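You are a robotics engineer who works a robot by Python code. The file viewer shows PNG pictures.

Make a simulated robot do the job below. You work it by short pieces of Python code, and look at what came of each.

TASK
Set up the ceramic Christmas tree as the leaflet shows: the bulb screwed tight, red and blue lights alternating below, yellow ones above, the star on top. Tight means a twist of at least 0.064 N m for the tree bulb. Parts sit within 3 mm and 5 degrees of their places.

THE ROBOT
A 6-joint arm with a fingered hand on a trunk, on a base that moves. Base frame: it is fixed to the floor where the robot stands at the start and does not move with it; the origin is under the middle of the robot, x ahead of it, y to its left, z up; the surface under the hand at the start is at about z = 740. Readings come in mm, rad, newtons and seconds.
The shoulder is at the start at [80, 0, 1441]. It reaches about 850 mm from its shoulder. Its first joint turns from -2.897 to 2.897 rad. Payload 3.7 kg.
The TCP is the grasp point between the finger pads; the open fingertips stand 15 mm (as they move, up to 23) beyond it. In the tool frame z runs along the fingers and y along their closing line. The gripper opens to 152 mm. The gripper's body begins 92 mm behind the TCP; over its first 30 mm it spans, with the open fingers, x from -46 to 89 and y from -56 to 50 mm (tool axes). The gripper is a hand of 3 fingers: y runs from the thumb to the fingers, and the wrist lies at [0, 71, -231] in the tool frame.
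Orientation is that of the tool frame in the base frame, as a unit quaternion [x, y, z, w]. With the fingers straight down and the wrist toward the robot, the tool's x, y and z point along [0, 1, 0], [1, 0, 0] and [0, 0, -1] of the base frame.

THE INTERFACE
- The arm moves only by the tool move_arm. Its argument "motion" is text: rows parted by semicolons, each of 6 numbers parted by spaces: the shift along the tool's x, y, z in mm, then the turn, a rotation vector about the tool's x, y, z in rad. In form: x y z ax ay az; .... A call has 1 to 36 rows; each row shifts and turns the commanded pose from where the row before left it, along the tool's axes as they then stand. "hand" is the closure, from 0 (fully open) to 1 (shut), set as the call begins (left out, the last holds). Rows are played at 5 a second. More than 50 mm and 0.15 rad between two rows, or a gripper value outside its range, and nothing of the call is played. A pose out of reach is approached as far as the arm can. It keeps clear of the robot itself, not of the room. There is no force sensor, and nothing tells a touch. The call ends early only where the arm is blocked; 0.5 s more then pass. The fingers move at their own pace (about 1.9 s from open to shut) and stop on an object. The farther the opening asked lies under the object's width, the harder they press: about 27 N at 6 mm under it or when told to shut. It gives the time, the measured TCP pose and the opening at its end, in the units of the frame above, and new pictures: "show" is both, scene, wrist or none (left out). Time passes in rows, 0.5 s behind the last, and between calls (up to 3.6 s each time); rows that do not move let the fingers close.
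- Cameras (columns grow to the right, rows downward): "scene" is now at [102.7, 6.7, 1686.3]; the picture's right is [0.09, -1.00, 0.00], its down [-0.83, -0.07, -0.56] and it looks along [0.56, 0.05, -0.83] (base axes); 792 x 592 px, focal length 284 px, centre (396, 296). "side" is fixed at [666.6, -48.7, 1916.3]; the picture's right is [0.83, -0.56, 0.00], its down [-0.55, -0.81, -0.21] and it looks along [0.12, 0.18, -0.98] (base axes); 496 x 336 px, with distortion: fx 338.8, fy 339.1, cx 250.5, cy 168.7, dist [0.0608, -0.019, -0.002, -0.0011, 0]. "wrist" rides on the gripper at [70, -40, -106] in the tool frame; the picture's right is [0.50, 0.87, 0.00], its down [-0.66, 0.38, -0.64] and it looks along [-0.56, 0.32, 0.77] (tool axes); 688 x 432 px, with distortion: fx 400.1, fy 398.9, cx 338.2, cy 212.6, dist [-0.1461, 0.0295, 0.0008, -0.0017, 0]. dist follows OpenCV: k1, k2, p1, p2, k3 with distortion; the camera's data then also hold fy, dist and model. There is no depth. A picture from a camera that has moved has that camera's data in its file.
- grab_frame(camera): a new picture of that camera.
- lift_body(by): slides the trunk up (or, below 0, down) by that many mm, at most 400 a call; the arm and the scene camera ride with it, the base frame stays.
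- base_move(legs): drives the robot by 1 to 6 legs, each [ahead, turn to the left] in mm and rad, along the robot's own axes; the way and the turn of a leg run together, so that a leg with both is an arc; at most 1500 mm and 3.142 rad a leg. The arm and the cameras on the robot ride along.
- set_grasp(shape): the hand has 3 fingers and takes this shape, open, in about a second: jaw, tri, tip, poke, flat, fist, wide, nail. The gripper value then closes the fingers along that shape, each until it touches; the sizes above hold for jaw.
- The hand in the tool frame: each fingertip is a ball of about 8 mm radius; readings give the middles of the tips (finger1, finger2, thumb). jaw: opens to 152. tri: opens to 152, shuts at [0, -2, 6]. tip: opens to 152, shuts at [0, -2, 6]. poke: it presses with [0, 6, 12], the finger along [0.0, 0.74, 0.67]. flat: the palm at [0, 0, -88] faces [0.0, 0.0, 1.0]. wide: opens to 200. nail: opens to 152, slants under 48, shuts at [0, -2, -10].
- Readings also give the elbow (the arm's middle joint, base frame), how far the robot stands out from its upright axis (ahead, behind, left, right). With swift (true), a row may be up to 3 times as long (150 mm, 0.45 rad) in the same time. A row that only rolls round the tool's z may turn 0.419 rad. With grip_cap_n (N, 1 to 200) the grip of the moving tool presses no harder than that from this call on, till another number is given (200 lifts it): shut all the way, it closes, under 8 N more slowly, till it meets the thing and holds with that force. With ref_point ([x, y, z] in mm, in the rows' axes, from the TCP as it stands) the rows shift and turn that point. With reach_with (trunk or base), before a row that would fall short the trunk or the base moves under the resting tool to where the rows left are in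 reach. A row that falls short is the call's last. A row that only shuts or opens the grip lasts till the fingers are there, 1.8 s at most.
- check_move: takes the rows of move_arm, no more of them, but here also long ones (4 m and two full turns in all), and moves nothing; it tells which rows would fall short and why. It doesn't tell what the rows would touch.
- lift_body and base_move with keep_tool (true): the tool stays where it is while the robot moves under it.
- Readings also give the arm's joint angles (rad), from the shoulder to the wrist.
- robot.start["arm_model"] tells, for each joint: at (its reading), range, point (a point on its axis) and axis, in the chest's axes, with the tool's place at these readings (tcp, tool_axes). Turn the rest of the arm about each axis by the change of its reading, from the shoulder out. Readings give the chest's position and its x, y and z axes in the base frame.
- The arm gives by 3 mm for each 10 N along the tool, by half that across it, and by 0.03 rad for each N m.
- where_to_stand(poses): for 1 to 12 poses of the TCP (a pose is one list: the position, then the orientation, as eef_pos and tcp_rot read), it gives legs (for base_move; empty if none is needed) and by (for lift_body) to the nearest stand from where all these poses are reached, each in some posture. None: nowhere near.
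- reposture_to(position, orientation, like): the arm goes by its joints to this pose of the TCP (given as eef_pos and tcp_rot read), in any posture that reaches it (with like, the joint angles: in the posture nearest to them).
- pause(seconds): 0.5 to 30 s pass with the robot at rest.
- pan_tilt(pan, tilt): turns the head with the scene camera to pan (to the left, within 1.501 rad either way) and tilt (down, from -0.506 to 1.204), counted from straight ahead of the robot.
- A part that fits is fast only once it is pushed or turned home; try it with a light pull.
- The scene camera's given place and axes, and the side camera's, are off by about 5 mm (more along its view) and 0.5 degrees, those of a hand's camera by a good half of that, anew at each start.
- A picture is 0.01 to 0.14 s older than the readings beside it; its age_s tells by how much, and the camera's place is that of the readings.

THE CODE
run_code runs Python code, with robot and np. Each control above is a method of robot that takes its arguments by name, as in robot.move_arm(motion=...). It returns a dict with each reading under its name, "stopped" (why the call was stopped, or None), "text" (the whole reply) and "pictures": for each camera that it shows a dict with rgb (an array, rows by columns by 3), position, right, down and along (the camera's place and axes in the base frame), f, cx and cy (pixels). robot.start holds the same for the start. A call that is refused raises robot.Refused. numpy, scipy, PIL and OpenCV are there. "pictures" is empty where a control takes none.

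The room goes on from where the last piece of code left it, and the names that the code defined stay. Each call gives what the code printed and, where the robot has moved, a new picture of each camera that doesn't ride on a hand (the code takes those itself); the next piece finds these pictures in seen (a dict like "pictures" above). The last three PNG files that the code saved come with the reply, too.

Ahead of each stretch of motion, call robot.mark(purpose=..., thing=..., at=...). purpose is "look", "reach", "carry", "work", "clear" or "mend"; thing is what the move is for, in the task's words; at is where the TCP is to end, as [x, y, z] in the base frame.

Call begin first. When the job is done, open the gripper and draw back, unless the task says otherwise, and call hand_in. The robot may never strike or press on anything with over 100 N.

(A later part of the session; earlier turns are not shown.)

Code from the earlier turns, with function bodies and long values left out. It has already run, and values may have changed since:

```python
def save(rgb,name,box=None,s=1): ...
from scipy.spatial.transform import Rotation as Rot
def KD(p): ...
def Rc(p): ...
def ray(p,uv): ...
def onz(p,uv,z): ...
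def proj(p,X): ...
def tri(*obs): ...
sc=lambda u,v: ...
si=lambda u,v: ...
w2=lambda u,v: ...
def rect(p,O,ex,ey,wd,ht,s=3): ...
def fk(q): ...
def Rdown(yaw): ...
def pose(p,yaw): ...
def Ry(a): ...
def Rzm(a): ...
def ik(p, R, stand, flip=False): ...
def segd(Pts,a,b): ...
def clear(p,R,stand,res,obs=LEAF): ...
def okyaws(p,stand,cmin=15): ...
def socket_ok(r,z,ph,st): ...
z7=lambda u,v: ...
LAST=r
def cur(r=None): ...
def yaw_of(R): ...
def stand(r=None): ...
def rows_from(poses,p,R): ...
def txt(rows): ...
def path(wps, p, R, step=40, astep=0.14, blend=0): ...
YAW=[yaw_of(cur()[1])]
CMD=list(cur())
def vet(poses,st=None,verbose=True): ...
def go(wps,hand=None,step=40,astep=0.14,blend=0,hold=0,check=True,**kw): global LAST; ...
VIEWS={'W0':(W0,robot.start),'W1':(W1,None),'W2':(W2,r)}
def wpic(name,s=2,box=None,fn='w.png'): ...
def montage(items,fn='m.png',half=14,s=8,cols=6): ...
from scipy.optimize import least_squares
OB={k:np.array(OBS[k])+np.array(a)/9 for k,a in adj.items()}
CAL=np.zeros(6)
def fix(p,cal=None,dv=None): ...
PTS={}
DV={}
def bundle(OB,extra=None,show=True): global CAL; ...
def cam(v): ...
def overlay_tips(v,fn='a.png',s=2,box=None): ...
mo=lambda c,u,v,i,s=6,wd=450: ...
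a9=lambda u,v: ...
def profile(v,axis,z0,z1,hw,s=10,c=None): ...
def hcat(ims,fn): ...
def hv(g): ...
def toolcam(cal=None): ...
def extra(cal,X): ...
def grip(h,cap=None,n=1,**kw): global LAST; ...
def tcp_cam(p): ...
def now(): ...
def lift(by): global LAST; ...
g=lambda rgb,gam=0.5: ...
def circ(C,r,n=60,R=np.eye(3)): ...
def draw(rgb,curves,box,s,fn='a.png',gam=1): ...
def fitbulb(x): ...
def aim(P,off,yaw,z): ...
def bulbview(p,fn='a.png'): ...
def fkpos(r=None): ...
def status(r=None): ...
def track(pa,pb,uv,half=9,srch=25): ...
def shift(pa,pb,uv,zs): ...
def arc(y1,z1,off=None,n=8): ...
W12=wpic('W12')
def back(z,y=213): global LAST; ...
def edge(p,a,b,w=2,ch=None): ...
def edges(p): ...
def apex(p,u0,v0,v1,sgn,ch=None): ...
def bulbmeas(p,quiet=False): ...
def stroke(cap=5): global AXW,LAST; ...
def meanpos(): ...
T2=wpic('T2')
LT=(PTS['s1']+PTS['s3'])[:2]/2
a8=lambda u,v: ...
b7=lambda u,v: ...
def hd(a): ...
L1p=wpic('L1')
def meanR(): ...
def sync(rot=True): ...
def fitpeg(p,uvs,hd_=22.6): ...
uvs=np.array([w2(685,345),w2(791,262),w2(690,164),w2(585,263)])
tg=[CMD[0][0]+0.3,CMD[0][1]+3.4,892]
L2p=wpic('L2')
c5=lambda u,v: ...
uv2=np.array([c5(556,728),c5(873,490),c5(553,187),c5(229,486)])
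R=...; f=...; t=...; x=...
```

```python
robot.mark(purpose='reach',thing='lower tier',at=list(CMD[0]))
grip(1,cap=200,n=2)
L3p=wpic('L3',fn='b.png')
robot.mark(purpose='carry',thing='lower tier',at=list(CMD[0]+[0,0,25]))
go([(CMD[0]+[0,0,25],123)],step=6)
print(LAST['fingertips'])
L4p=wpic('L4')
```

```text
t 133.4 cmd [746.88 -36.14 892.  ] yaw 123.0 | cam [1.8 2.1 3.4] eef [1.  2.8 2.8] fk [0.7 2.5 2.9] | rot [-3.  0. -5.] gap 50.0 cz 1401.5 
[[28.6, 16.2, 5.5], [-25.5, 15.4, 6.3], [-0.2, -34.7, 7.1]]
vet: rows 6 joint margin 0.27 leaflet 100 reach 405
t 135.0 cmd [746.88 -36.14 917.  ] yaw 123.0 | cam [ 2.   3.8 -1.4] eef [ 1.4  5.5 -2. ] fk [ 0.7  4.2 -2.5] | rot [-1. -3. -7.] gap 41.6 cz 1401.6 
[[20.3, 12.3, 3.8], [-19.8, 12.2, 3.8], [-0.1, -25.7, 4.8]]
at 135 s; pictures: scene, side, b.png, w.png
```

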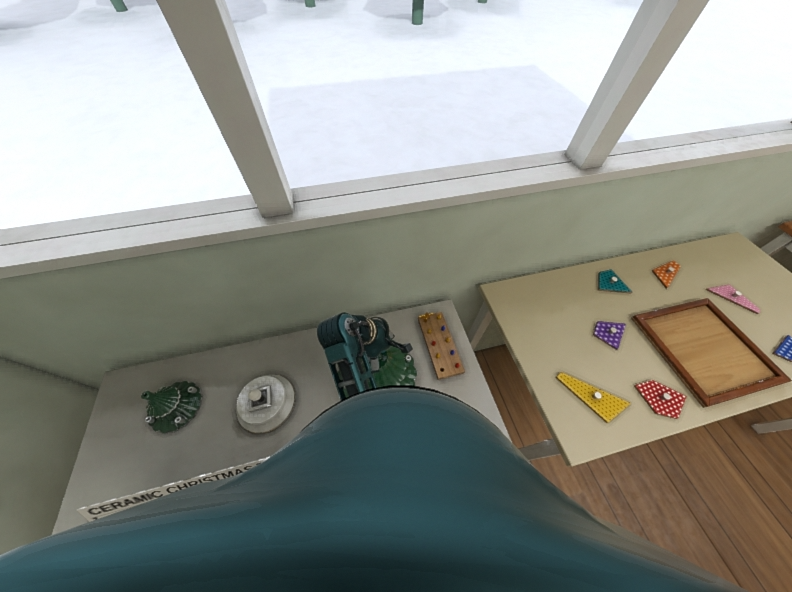

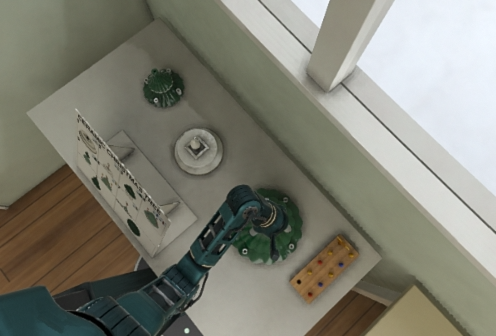

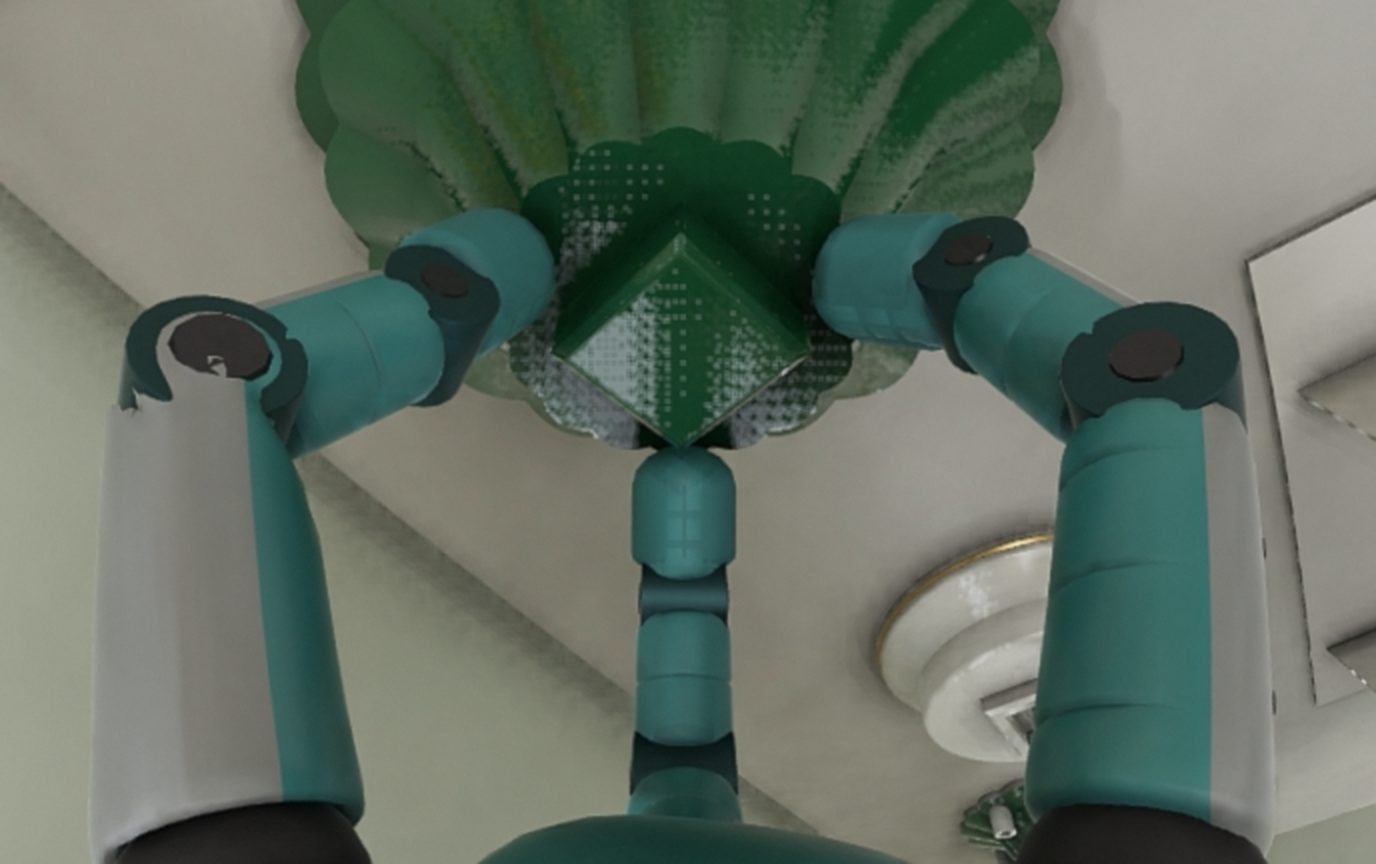

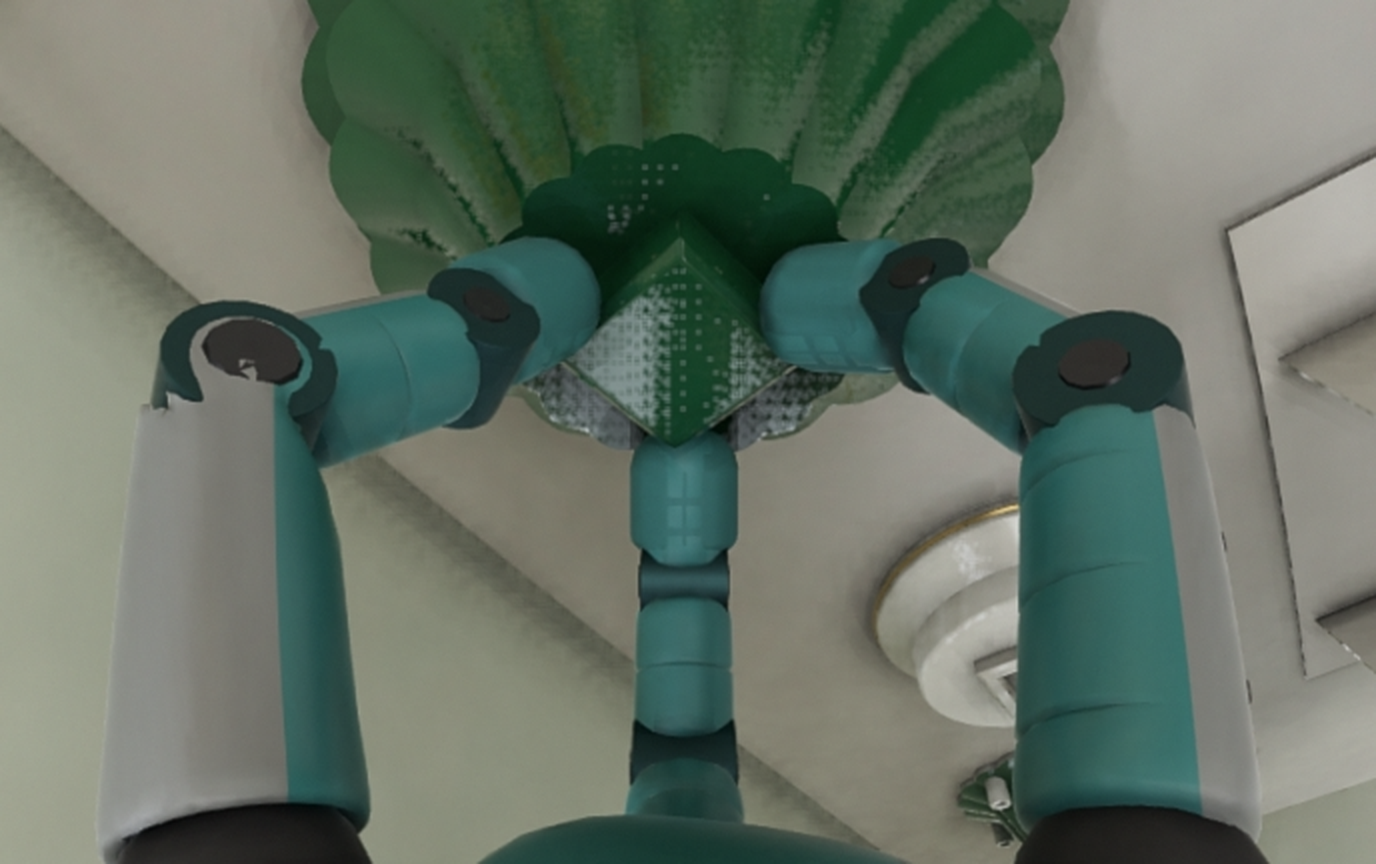

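```python
L5p=wpic('L5')
FT=[w2(682,240),w2(680,446),w2(578,378),w2(785,372),w2(572,180),w2(793,184),w2(330,120),w2(1030,130),w2(645,145),w2(718,146),w2(370,235),w2(995,238)]
print(track(L4p,L5p,FT)-FT)
print(track(L3p,L5p,FT)-FT)
a=draw(L3p['rgb'],[],(140,0,550,240),3,None,0.55);a.save('a.png')
a=draw(L5p['rgb'],[],(140,0,550,240),3,None,0.55);a.save('b.png')
```

```text
[[  0.34  -1.46]
 [ -0.05  -1.68]
 [ -9.14  -9.3 ]
 [  0.18  -0.01]
 [  1.92   0.94]
 [ -1.38   0.36]
 [ -0.31  -1.63]
 [ 13.88 -58.31]
 [  0.73   0.57]
 [  0.07   0.9 ]
 [  1.71   1.15]
 [ -0.94   0.17]]
[[ -0.25   1.39]
 [-10.91  -5.33]
 [ -0.25   0.47]
 [ 44.26 -18.49]
 [  6.2    1.27]
 [ -1.87   5.35]
 [  1.68  -3.94]
 [ 33.1  -87.88]
 [  1.57   3.11]
 [ -2.15   4.57]
 [ 26.49  17.29]
 [-28.67  10.28]]
at 135 s; pictures: w.png, a.png, b.png
```

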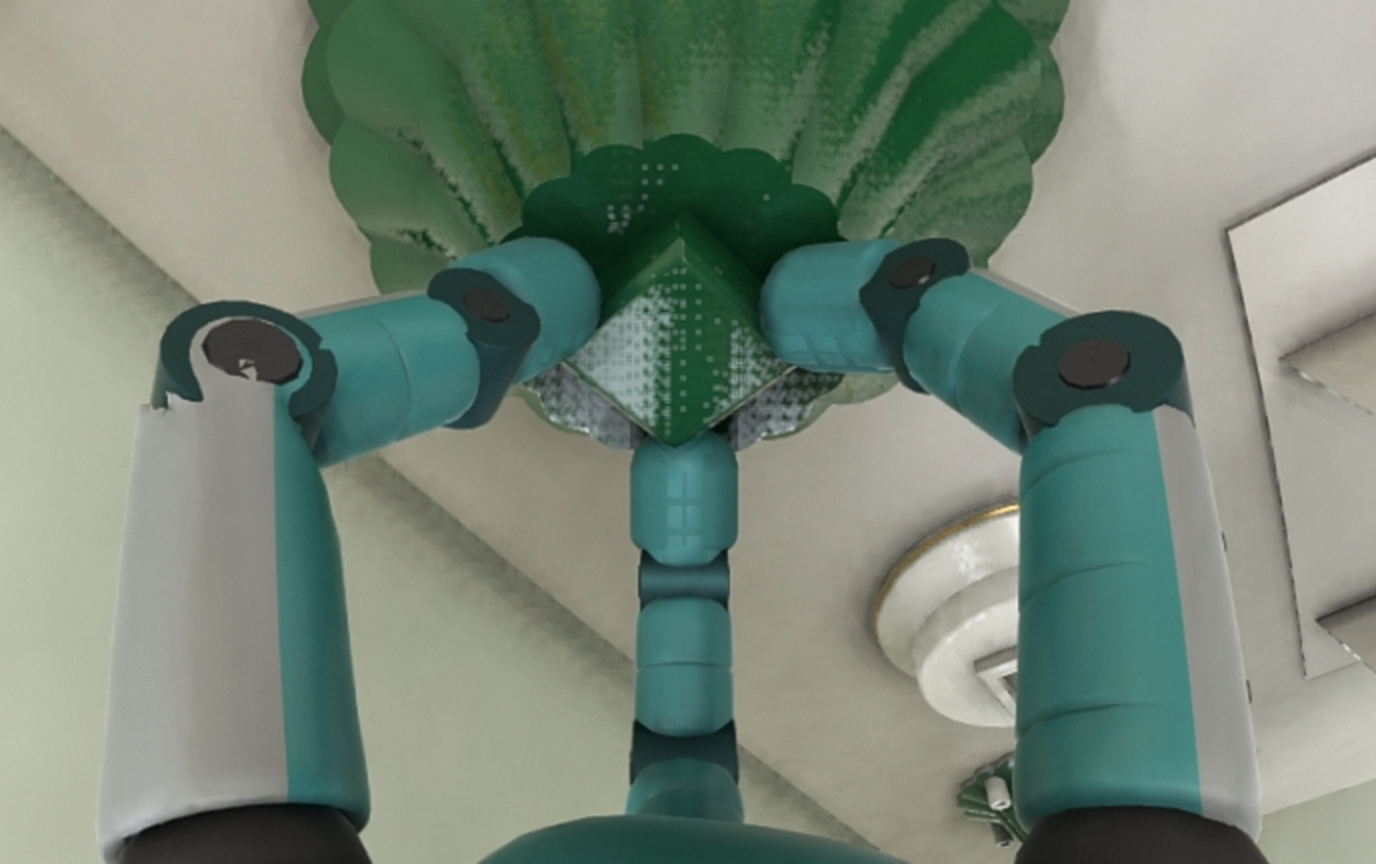

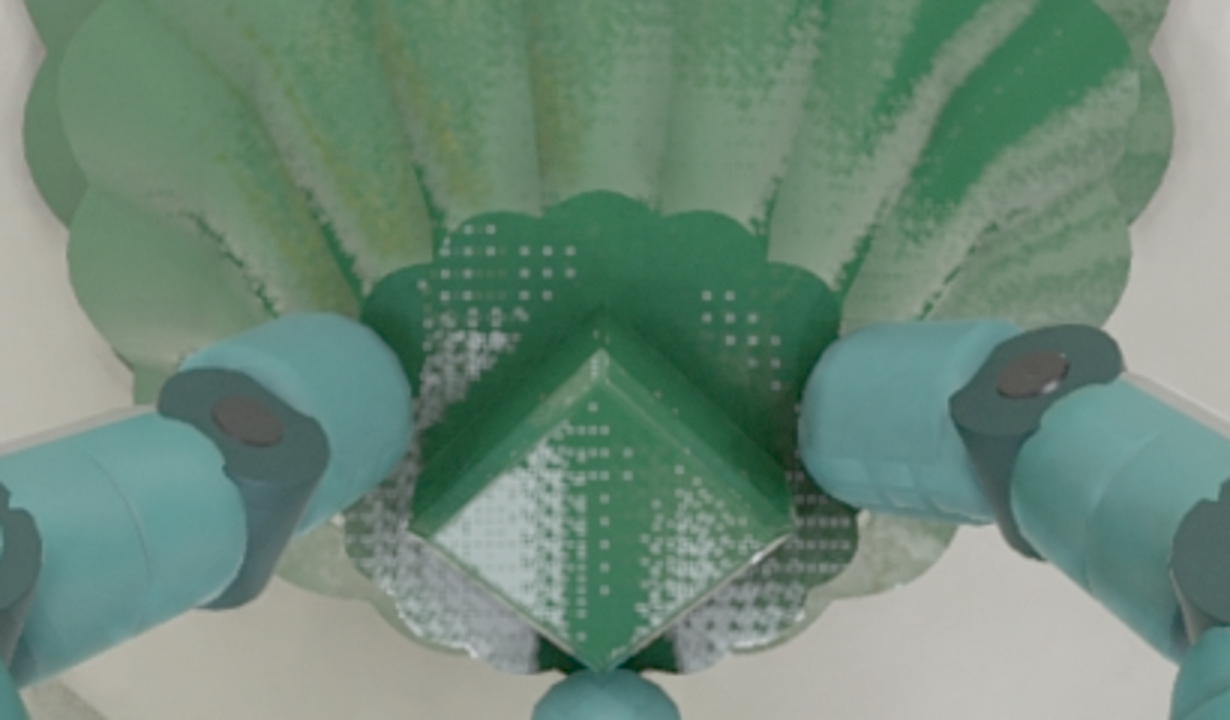

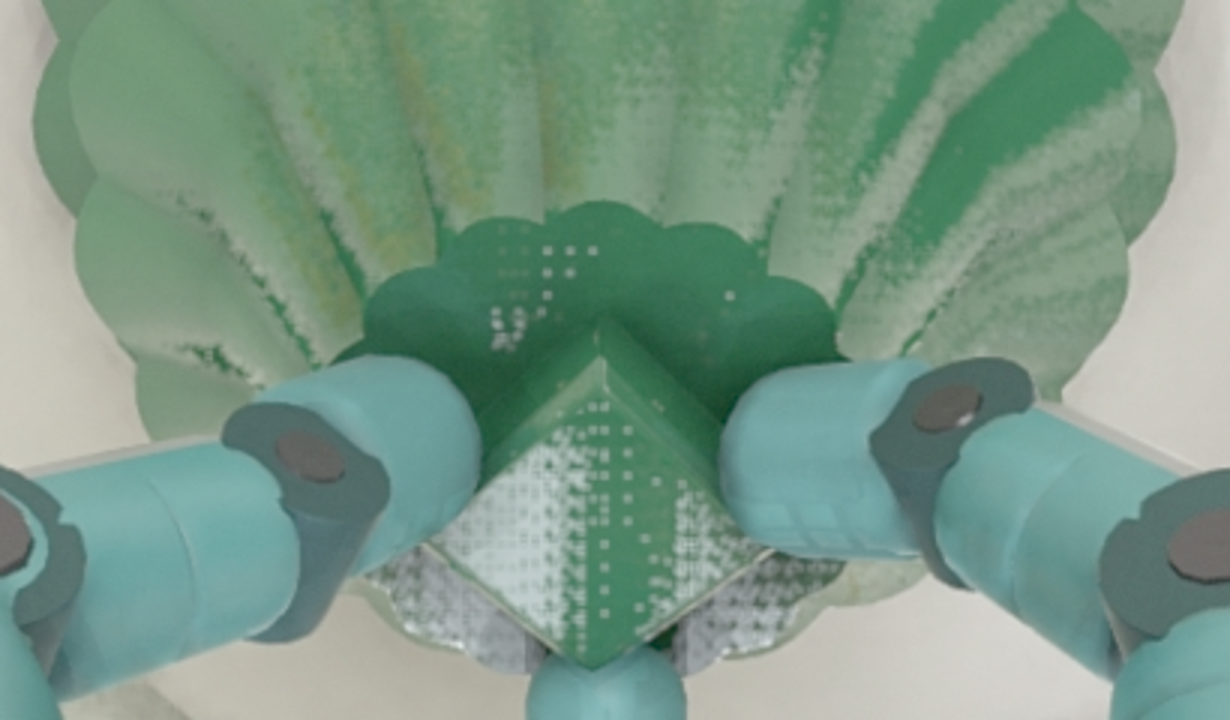

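```python
def avgpic(n=6):
    ps=[robot.grab_frame(camera='wrist')['pictures']['wrist'] for _ in range(n)];p=dict(ps[0]);p['rgb']=np.mean([q['rgb'] for q in ps],0).round().astype(np.uint8);return p
TSEG=[((682,120),(682,150)),((610,130),(615,160)),((752,135),(748,165)),((290,85),(318,85)),((1078,95),(1050,95)),((315,165),(345,165)),((1045,178),(1018,178)),((615,462),(618,435)),((750,462),(748,435))]
def tedges(p): return np.array([edge(p,w2(*a),w2(*b),3,ch=[1,0,1]) for a,b in TSEG])
e0=tedges(L4p);print((tedges(L5p)-e0).T)
LAST=robot.pause(seconds=3);status();print(LAST['fingertips'])
L6p=wpic('L6');print((tedges(L6p)-e0).T)
```

```text
[[ 0.    0.    0.    0.    0.    0.    0.    0.   -0.01]
 [ 0.    0.    0.    0.    0.    0.    0.    0.   -0.1 ]]
t 138.0 cmd [746.88 -36.14 917.  ] yaw 123.0 | cam [ 2.2  4.3 -1.9] eef [ 1.8  5.6 -3.4] fk [ 0.9  4.1 -3.1] | rot [-1. -3. -7.] gap 41.6 cz 1401.6 
[[20.3, 12.3, 3.8], [-19.8, 12.2, 3.8], [-0.1, -25.7, 4.8]]
[[ 0.    0.    0.    0.2   0.6   0.2   0.6   0.04  0.04]
 [-0.1   0.    0.    0.    0.    0.    0.   -0.4   0.5 ]]
at 138 s; pictures: scene, side, w.png
```

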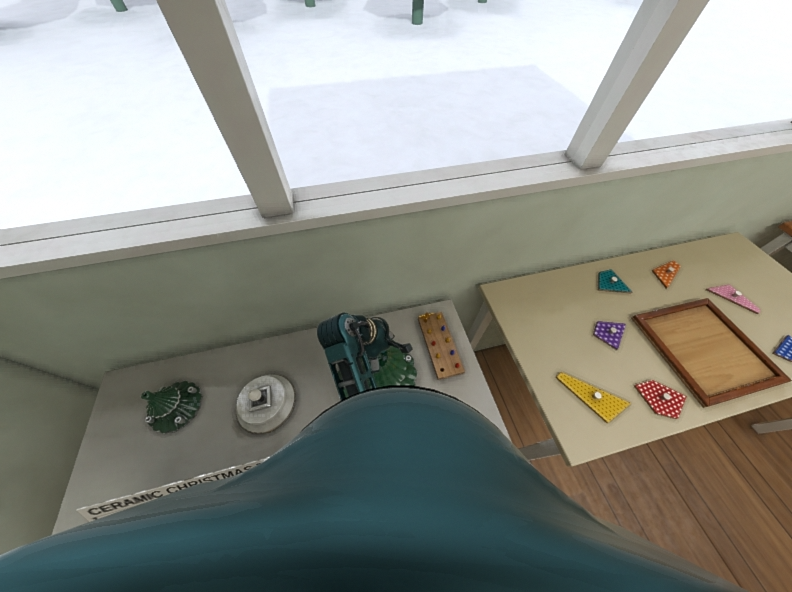

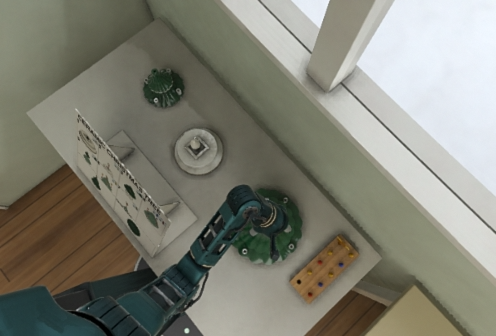

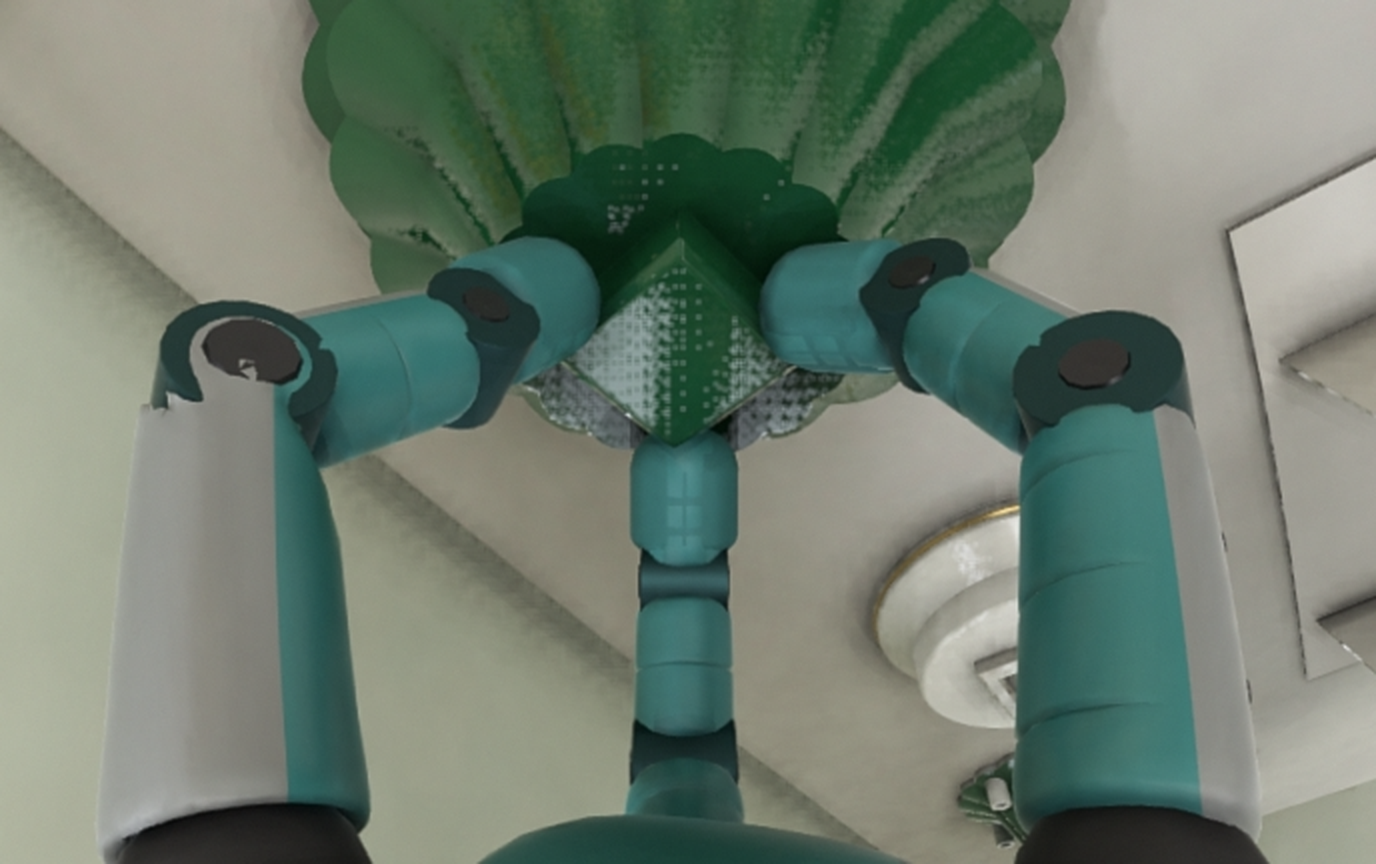

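```python
c3=lambda u,v:np.array((140+(u+.5)/3-.5,(v+.5)/3-.5))
pairs=[((540,217),(545,222),877),((660,215),(660,226),877),((602,350),(601,358),889),((600,672),(594,670),889),((768,262),(768,277),877),((432,262),(436,267),877),
((86,188),(96,180),810),((135,368),(137,362),810),((45,50),(57,42),742),((1150,55),(1155,72),742),((475,655),(470,652),877),((733,655),(728,657),877)]
it=[]
for i,(a,b,z) in enumerate(pairs): it+=[('%d a'%i,g(L3p['rgb'],.55),c3(*a)),('%d b'%i,g(L6p['rgb'],.55),c3(*b))]
montage(it,half=12,s=9)
```

```text
at 138 s; pictures: m.png
```

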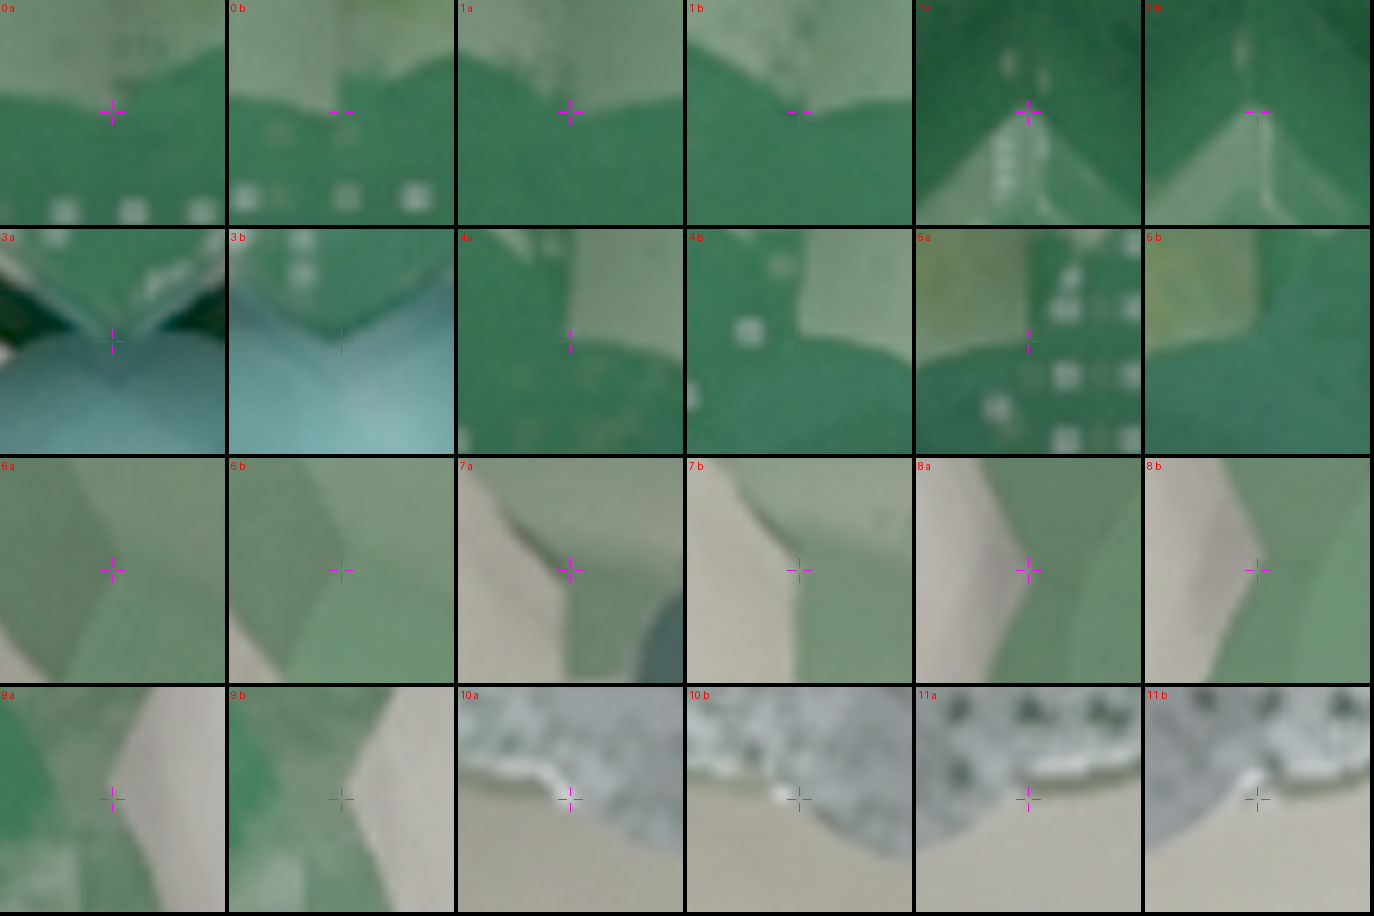

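```python
ad=[((0,0),(-3,4)),((0,2),(3,5)),((0,-6),(0,-10)),((2,5),(-8,7)),((0,-3),(0,-5)),((0,-4),(-1,-8)),((10,-3),(10,-8)),((-3,10),(-2,-10)),((0,0),(7,-10)),((-5,-12),(3,-8))]
UA=np.array([c3(*p[0])+np.array(a[0])/9 for p,a in zip(pairs,ad)]);UB=np.array([c3(*p[1])+np.array(a[1])/9 for p,a in zip(pairs,ad)]);ZZ=np.array([p[2] for p in pairs[:10]])+3.5
_extra0=extra
def extra(cal,X): return np.r_[_extra0(cal,X),(toolcam(cal)['position'][2]-(-105.9-3.5))/0.5]
import inspect
def bundle(OB,extra=None,show=True):
    global CAL
    names=sorted({k[0] for k in OB});vs=sorted({k[1] for k in OB})
    X0=[]
    for n in names:
        o=[(fix(VIEWS[v][0]),uv) for (m,v),uv in OB.items() if m==n]
        X0.append(PTS[n] if n in PTS else tri(*o)[0])
    x0=np.r_[CAL,np.zeros(6*len(vs)),np.ravel(X0)]
    byv={v:([names.index(k[0]) for k in OB if k[1]==v],np.array([OB[k] for k in OB if k[1]==v])) for v in vs}
    def f(x):
        cal=x[:6];dv=x[6:6+6*len(vs)].reshape(-1,6);X=x[6+6*len(vs):].reshape(-1,3);res=[]
        for j,v in enumerate(vs):
            res.append(((proj(fix(VIEWS[v][0],cal,dv[j]),X[byv[v][0]])-byv[v][1])/0.4).ravel())
        res.append(cal/[2.5,2.5,2.5,5,5,5]);res.append((dv/[.7,.7,.7,1.8,1.8,1.8]).ravel())
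        if extra: res.append(extra(cal,dict(zip(names,X))))
        return np.concatenate(res)
    s=least_squares(f,x0,loss='soft_l1',f_scale=2);x=s.x;CAL=x[:6]
    sd=np.sqrt(np.diag(np.linalg.inv(s.jac.T@s.jac)))
    X=x[6+6*len(vs):].reshape(-1,3);SD=sd[6+6*len(vs):].reshape(-1,3)
    for j,v in enumerate(vs): DV[v]=x[6+6*j:12+6*j]
    print('cal',CAL,'+-',sd[:6],'rms px',np.sqrt(np.mean(s.fun[:2*len(OB)]**2))*.4)
    for n,a,b in zip(names,X,SD):
        PTS[n]=a
        if show is True or (show and n in show): print(n,a,b)
    for (n,v),uv in OB.items():
        e=proj(cam(v),PTS[n])[0]-uv
        if np.linalg.norm(e)>1.3: print('  big',n,v,e)
OB[('c2','T2')]=np.array(w2(637,149));OB[('u1','T2')]=np.array(w2(426,690));del OB[('c2','T2')]
print([ (n,proj(fix(T2),PTS[n])*2) for n in ('c0','c1','c2','c3','u1','u2')]); del OB[('u1','T2')]
print([ (n,proj(fix(W12),PTS[n])*2) for n in ('c0','c1','c2','c3','u1','u2')])
print([ (n,proj(fix(L1p),PTS[n])*2) for n in ('c0','c1','c2','c3','u1','u2','lb')])
```

```text
[('c0', array([[730.84, 396.78]])), ('c1', array([[554.67, 328.63]])), ('c2', array([[635.85, 153.9 ]])), ('c3', array([[830.94, 245.56]])), ('u1', array([[227.55, 607.06]])), ('u2', array([[423.26, 692.83]]))]
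[('c0', array([[831.5 , 264.16]])), ('c1', array([[682.02, 370.58]])), ('c2', array([[547.29, 252.31]])), ('c3', array([[697.93, 122.48]])), ('u1', array([[861.  , 681.47]])), ('u2', array([[1058.96,  623.75]]))]
[('c0', array([[1068.74,  659.54]])), ('c1', array([[997.79, 686.86]])), ('c2', array([[973.88, 654.34]])), ('c3', array([[1048.25,  626.16]])), ('u1', array([[979.42, 784.47]])), ('u2', array([[1087.  ,  761.61]])), ('lb', array([[1183.18,  230.72]]))]
at 138 s; pictures: none, as the robot has not moved
```

```python
OB[('c2','T2')]=np.array(w2(637,149));OB[('u2','T2')]=np.array(w2(426,690))
OB[('c3','W12')]=np.array(w2(697,119));OB[('u1','W12')]=np.array(w2(862,682));OB[('c2','W12')]=np.array(w2(547,250))
OB[('c2','W9')]=np.array(w2(710,114));OB[('c1','W9')]=np.array(w2(550,236));OB[('u1','W9')]=np.array(w2(11,392))
OB[('c3','B1e')]=np.array(w2(693,132));OB[('u1','B1e')]=np.array(w2(885,688))
OB[('lb','L1')]=np.array(w2(1183,229));OB[('c2','L1')]=np.array(w2(974,652));OB[('u1','L1')]=np.array(w2(979,784))
bundle(OB,extra)
TREE=(np.mean([PTS['c%d'%i] for i in range(4)],0)[:2]+PTS['so'][:2])/2;LT=(PTS['s1']+PTS['s3'])[:2]/2;print(TREE,LT)
d=PTS['c2']-PTS['c0'];e=PTS['c1']-PTS['c3'];print('collar faces',np.degrees(np.arctan2(d[1],d[0]))+45,np.degrees(np.arctan2(e[1],e[0]))-45)
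d=PTS['s1']-PTS['s3'];print('sockets',np.degrees(np.arctan2(d[1],d[0])),np.linalg.norm(d)/2)
```

```text
cal [-1.82  0.43 -4.07  1.71  1.95 -3.33] +- [0.3  0.53 0.53 1.38 1.31 1.5 ] rms px 0.20247341745865455
b1 [ 786.96 -285.3   787.52] [0.83 0.75 1.25]
bt [ 735.09 -241.65  815.19] [0.58 0.75 0.98]
c0 [677.15 331.7  798.15] [0.6  0.61 1.05]
c1 [720.81 336.77 799.36] [0.43 0.46 0.98]
c2 [726.76 293.15 799.56] [0.39 0.43 0.88]
c3 [683.84 287.68 799.79] [0.37 0.43 0.92]
lb [571.39 114.32 741.27] [0.55 0.98 1.32]
rk [ 709.73 -224.84  757.91] [0.65 0.78 1.25]
s1 [712.14  63.1  768.76] [0.72 0.75 1.1 ]
s2 [643.63 -71.79 769.01] [0.59 0.72 1.  ]
s3 [ 778.92 -140.06  769.21] [0.69 0.82 1.28]
so [702.49 312.06 809.83] [0.43 0.45 0.93]
st [ 913.56 -192.6   805.32] [0.91 0.85 1.04]
u1 [762.2  536.77 768.42] [0.67 0.84 1.1 ]
u2 [676.37 547.65 768.47] [0.74 2.1  1.56]
ut [725.41 587.14 868.  ] [1.17 3.69 1.89]
y1 [ 781.32 -235.43  786.96] [0.73 0.82 1.21]
y2 [ 832.27 -279.98  788.3 ] [1.13 0.8  1.33]
y4 [ 923.27 -268.07  787.98] [1.07 0.91 1.47]
[702.31 312.19] [745.53 -38.48]
collar faces 7.1495520316201535 8.019644062796935
sockets 108.19757967103773 106.92741907502052
at 138 s; pictures: none, as the robot has not moved
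```

```python
t3,R3=tcp_cam(L3p);c3_=fix(L3p)
pc=np.mean([onz(c3_,u,892.3) for u in uv2],0);print('peg centre by picture',pc,'LT',LT)
ax=(pc[:2]+LT+[.5,-.3])/2   # cam reading was +0.6,-0.4 off the mean
XA=np.array([onz(c3_,u,z) for u,z in zip(UA,ZZ)]);print(np.linalg.norm(XA[:,:2]-ax,axis=1),np.degrees(np.arctan2(*(XA[:,:2]-ax).T[::-1])))
XT=(XA-t3)@R3;HOLE0=R3.T@(np.r_[ax,740]-t3);PEG0=R3.T@(np.r_[ax,892.3]-t3);FACE0=R3.T@np.r_[hd(18.1),0]
tc=toolcam()
def tierfit(U):
    def mv(x,X): return (X-PEG0)@Rot.from_rotvec(x[3:]*1e-3).as_matrix().T+PEG0+x[:3]
    s=least_squares(lambda x:(proj(tc,mv(x,XT))-U).ravel()/.5,np.zeros(6),loss='soft_l1')
    sd=np.sqrt(np.diag(np.linalg.inv(s.jac.T@s.jac)));print('move',s.x,'+-',sd,'res',np.abs(s.fun).max()*.5)
    return mv(s.x,HOLE0),mv(s.x,PEG0),Rot.from_rotvec(s.x[3:]*1e-3).as_matrix()@FACE0
HOLE,PEG,FACE=tierfit(UB);print(HOLE0,PEG0,'->',HOLE,PEG,FACE)
```

```text
peg centre by picture [747.38 -38.59 892.3 ] LT [745.53 -38.48]
[ 32.93  32.8   22.63  21.93  32.45  33.25  85.44  86.31 118.72 117.26] [-104.69 -126.99 -115.71   61.21 -149.76  -82.4   -37.02  -14.15  -38.06  164.02]
move [ -1.66   0.21   1.44 -11.89  11.82  23.37] +- [0.18 0.12 0.4  1.59 1.79 1.66] res 0.8743913900711391
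[  3.74  -2.5  155.44] [ 4.16 -2.79  3.14] -> [  3.86  -0.47 156.86] [ 2.51 -2.59  4.58] [-0.96 -0.27  0.01]
at 138 s; pictures: none, as the robot has not moved
```

```python
RT=[np.eye(3)]
_path0=path
def path(wps,p,R,step=40,astep=0.14,blend=0,ease=1):
    y0=yaw_of(R); y0+=360*round((YAW[0]-y0)/360)
    if RT[0] is not None: 
        y0=yaw_of(R@RT[0].T); y0+=360*round((YAW[0]-y0)/360)
    N=np.array([np.r_[p,y0]]+[np.r_[a,b] for a,b in wps],float)
    def ln(d): return np.maximum(np.linalg.norm(d[...,:3],axis=-1)/step,np.abs(np.radians(d[...,3]))/astep)
    pts=[N[0]]
    for i in range(1,len(N)-1):
        a,b,c=N[i-1],N[i],N[i+1];la=np.linalg.norm((a-b)[:3]);lc=np.linalg.norm((c-b)[:3])
        if blend>0 and min(la,lc)>1:
            A=b+(a-b)*min(blend/la,.5);C=b+(c-b)*min(blend/lc,.5)
            pts+=[(1-t)**2*A+2*t*(1-t)*b+t*t*C for t in np.linspace(0,1,9)]
        else: pts.append(b)
    pts=np.array(pts+[N[-1]]);s=np.r_[0,np.cumsum(ln(np.diff(pts,axis=0))+1e-9)]
    n=max(1,int(np.ceil(s[-1]-1e-6)))
    if n>=4:
        k=EASE[0];ramp=np.arange(1,k+1)/(k+1);wts=np.r_[ramp,np.ones(max(n-k,0)),ramp[::-1]]
    else: wts=np.ones(n)
    u=np.cumsum(wts)/wts.sum();ts=u*s[-1]
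    Q=np.array([np.interp(ts,s,pts[:,k]) for k in range(4)]).T
    r0=Rot.from_matrix(Rdown(np.radians(y0)).T@R).as_rotvec();r1=Rot.from_matrix(RT[0]).as_rotvec()
    return [(q[:3],Rdown(np.radians(q[3]))@Rot.from_rotvec(r0+(r1-r0)*t).as_matrix()) for q,t in zip(Q,u)]
EASE=[1]
def level(axis):
    a=axis/np.linalg.norm(axis);return Rot.from_rotvec(np.cross(a,[0,0,1.])).as_matrix()
RT[0]=level(HOLE-PEG)
def tier_yaw(y):
    f=Rdown(np.radians(y))@RT[0]@FACE;return np.degrees(np.arctan2(f[1],f[0]))
YP=202.5+(97.6-tier_yaw(202.5));print(YP,tier_yaw(YP))
def tier_at(zb,y=None,xy=None):
    y=YP if y is None else y;xy=TREE if xy is None else xy
    return np.r_[xy,zb]-Rdown(np.radians(y))@RT[0]@HOLE
print(tier_at(820))
robot.mark(purpose='carry',thing='lower tier',at=list(tier_at(820)))
sync();lift(78)
Lq=wpic('L7');print((tedges(Lq)-e0).T)
assert np.abs(tedges(Lq)-e0)[:3].max()<1.2
sync();EASE[0]=2
top=tier_at(888)
go([([*CMD[0][:2],top[2]],126),(top,YP),(tier_at(820),YP)],step=26,astep=0.1,blend=22)
L8p=wpic('L8');print((tedges(L8p)-e0).T,LAST['fingertips'])
D8=robot.grab_frame(camera='side')['pictures']['side'];save(D8['rgb'],'a.png',(130,80,270,220),7)
```

```text
203.44128005820392 97.59999999999998
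[698.9  313.4  976.87]
t 139.5 cmd [748.52 -31.45 992.21] yaw 123.0 | cam [0.7 0.5 0.2] eef [ 0.3  1.  -1.5] fk [-0.3  1.4 -2. ] | rot [0. 2. 1.] gap 41.6 cz 1476.2 
[[ 0.    0.    0.    0.2   0.6   0.1   0.5   0.07 -0.04]
 [-0.1   0.    0.    0.    0.    0.    0.   -0.6  -0.5 ]]
vet: rows 20 joint margin 0.14 leaflet 99 reach 476
t 144.1 cmd [698.9  313.4  976.87] yaw 203.4 | cam [-0.1  0.2  1.4] eef [ 0.3 -0.   0.8] fk [0.8 0.6 1.1] | rot [ 0. -6.  4.] gap 8.2 cz 1476.4 
[[ 0.    0.99  0.09  2.32  4.23  7.45 -0.5  -0.1   0.46]
 [ 0.3   5.96 -0.7   0.    0.    0.    0.    0.91  6.15]] [[14.0, 8.0, 6.4], [-12.1, 7.5, 5.9], [0.0, -11.9, 7.4]]
at 145 s; pictures: scene, side, w.png, a.png
```

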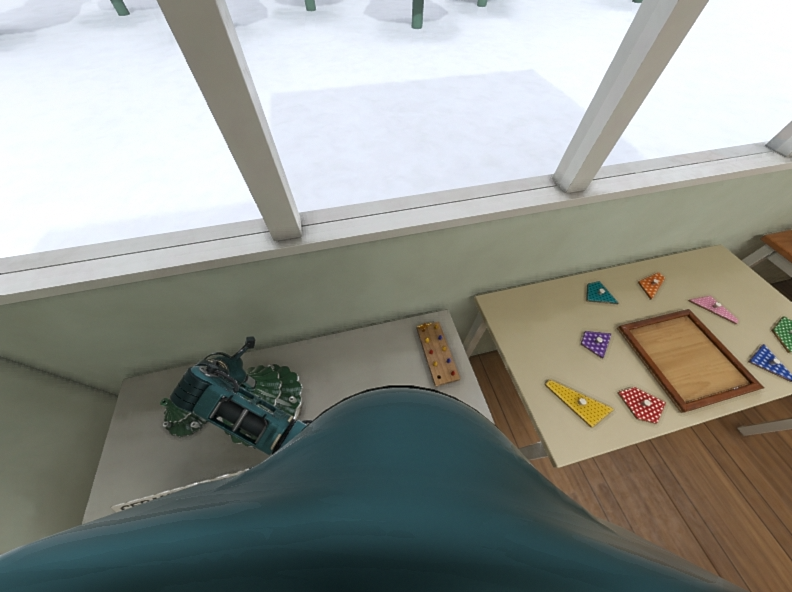

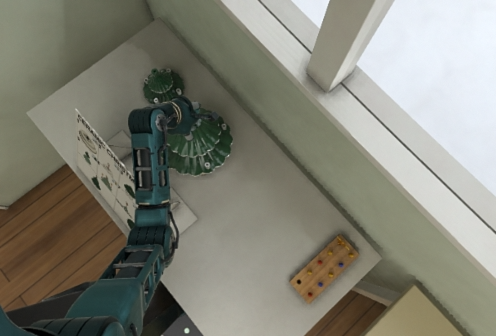

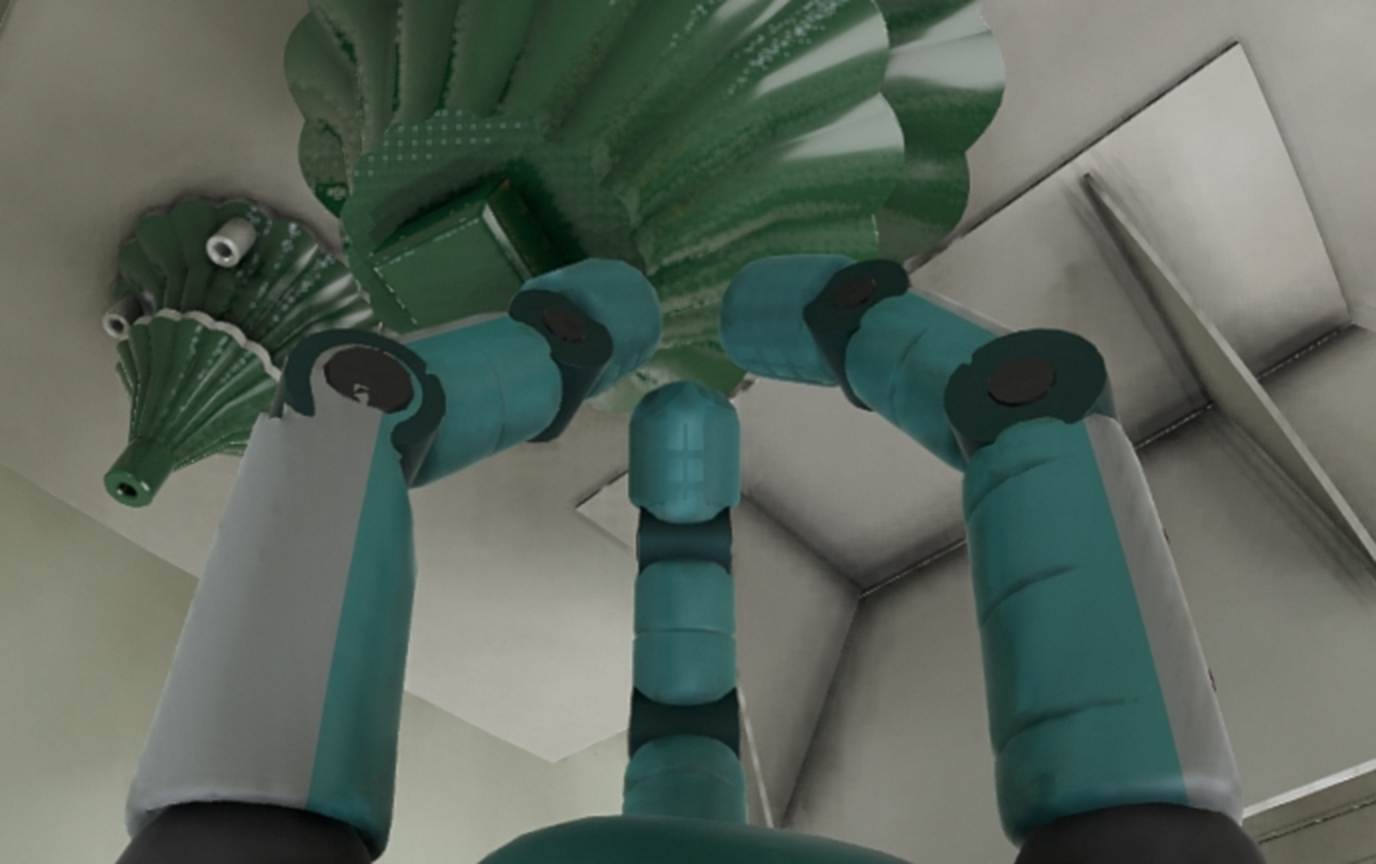

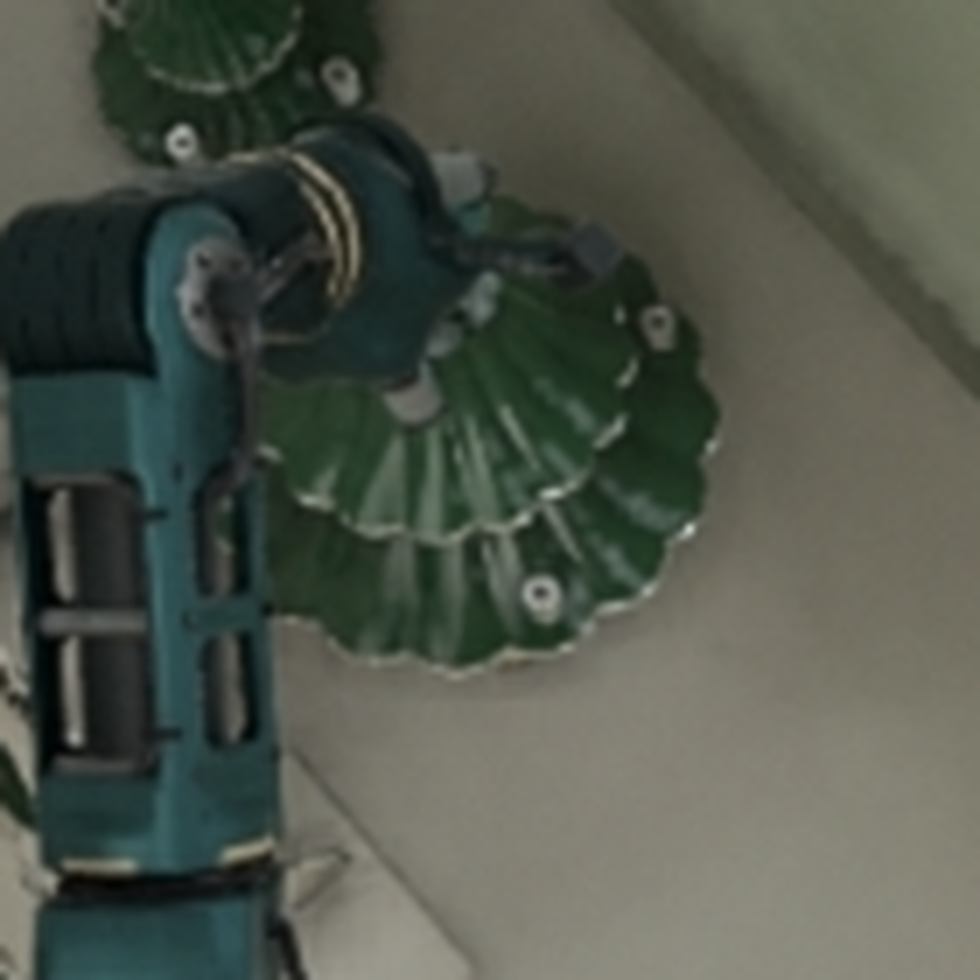

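```python
L9p=wpic('L9')
D9=robot.grab_frame(camera='side')['pictures']['side'];save(D9['rgb'],'a.png',(130,80,270,220),7)
S9=robot.grab_frame(camera='scene')['pictures']['scene'];save(S9['rgb'],'b.png',(150,320,330,470),6)
print(LAST['text'])
```

```text
time: 144.1
eef_pos: [699.2, 313.4, 977.7]
tcp_rot: [0.837, -0.547, 0.002, -0.01]
finger_gap: 8.2
shape: jaw
fingertips: [[14.0, 8.0, 6.4], [-12.1, 7.5, 5.9], [0.0, -11.9, 7.4]]
joint angles: [-1.22, 0.295, 0.0, 1.588, -0.394, -1.279, -2.541]
elbow: [494.5, 63.1, 1160.7]
joints allow a turn about the tool's z of: [1.396, -0.349]
trunk travel left (down, up): [-838.0, 2.0]
robot x, y, heading: [343.7, -32.6, -0.202]
stands out: [375.0, 268.0, 464.0, 304.0]
chest position: [346.0, -34.6, 1476.4]
chest axes: [[0.9789, -0.2042, 0.0], [0.2042, 0.9789, -0.0001], [0.0001, 0.0001, 1.0]]
head pan, tilt: [0.089, 0.979]
at 147 s; pictures: w.png, a.png, b.png
```

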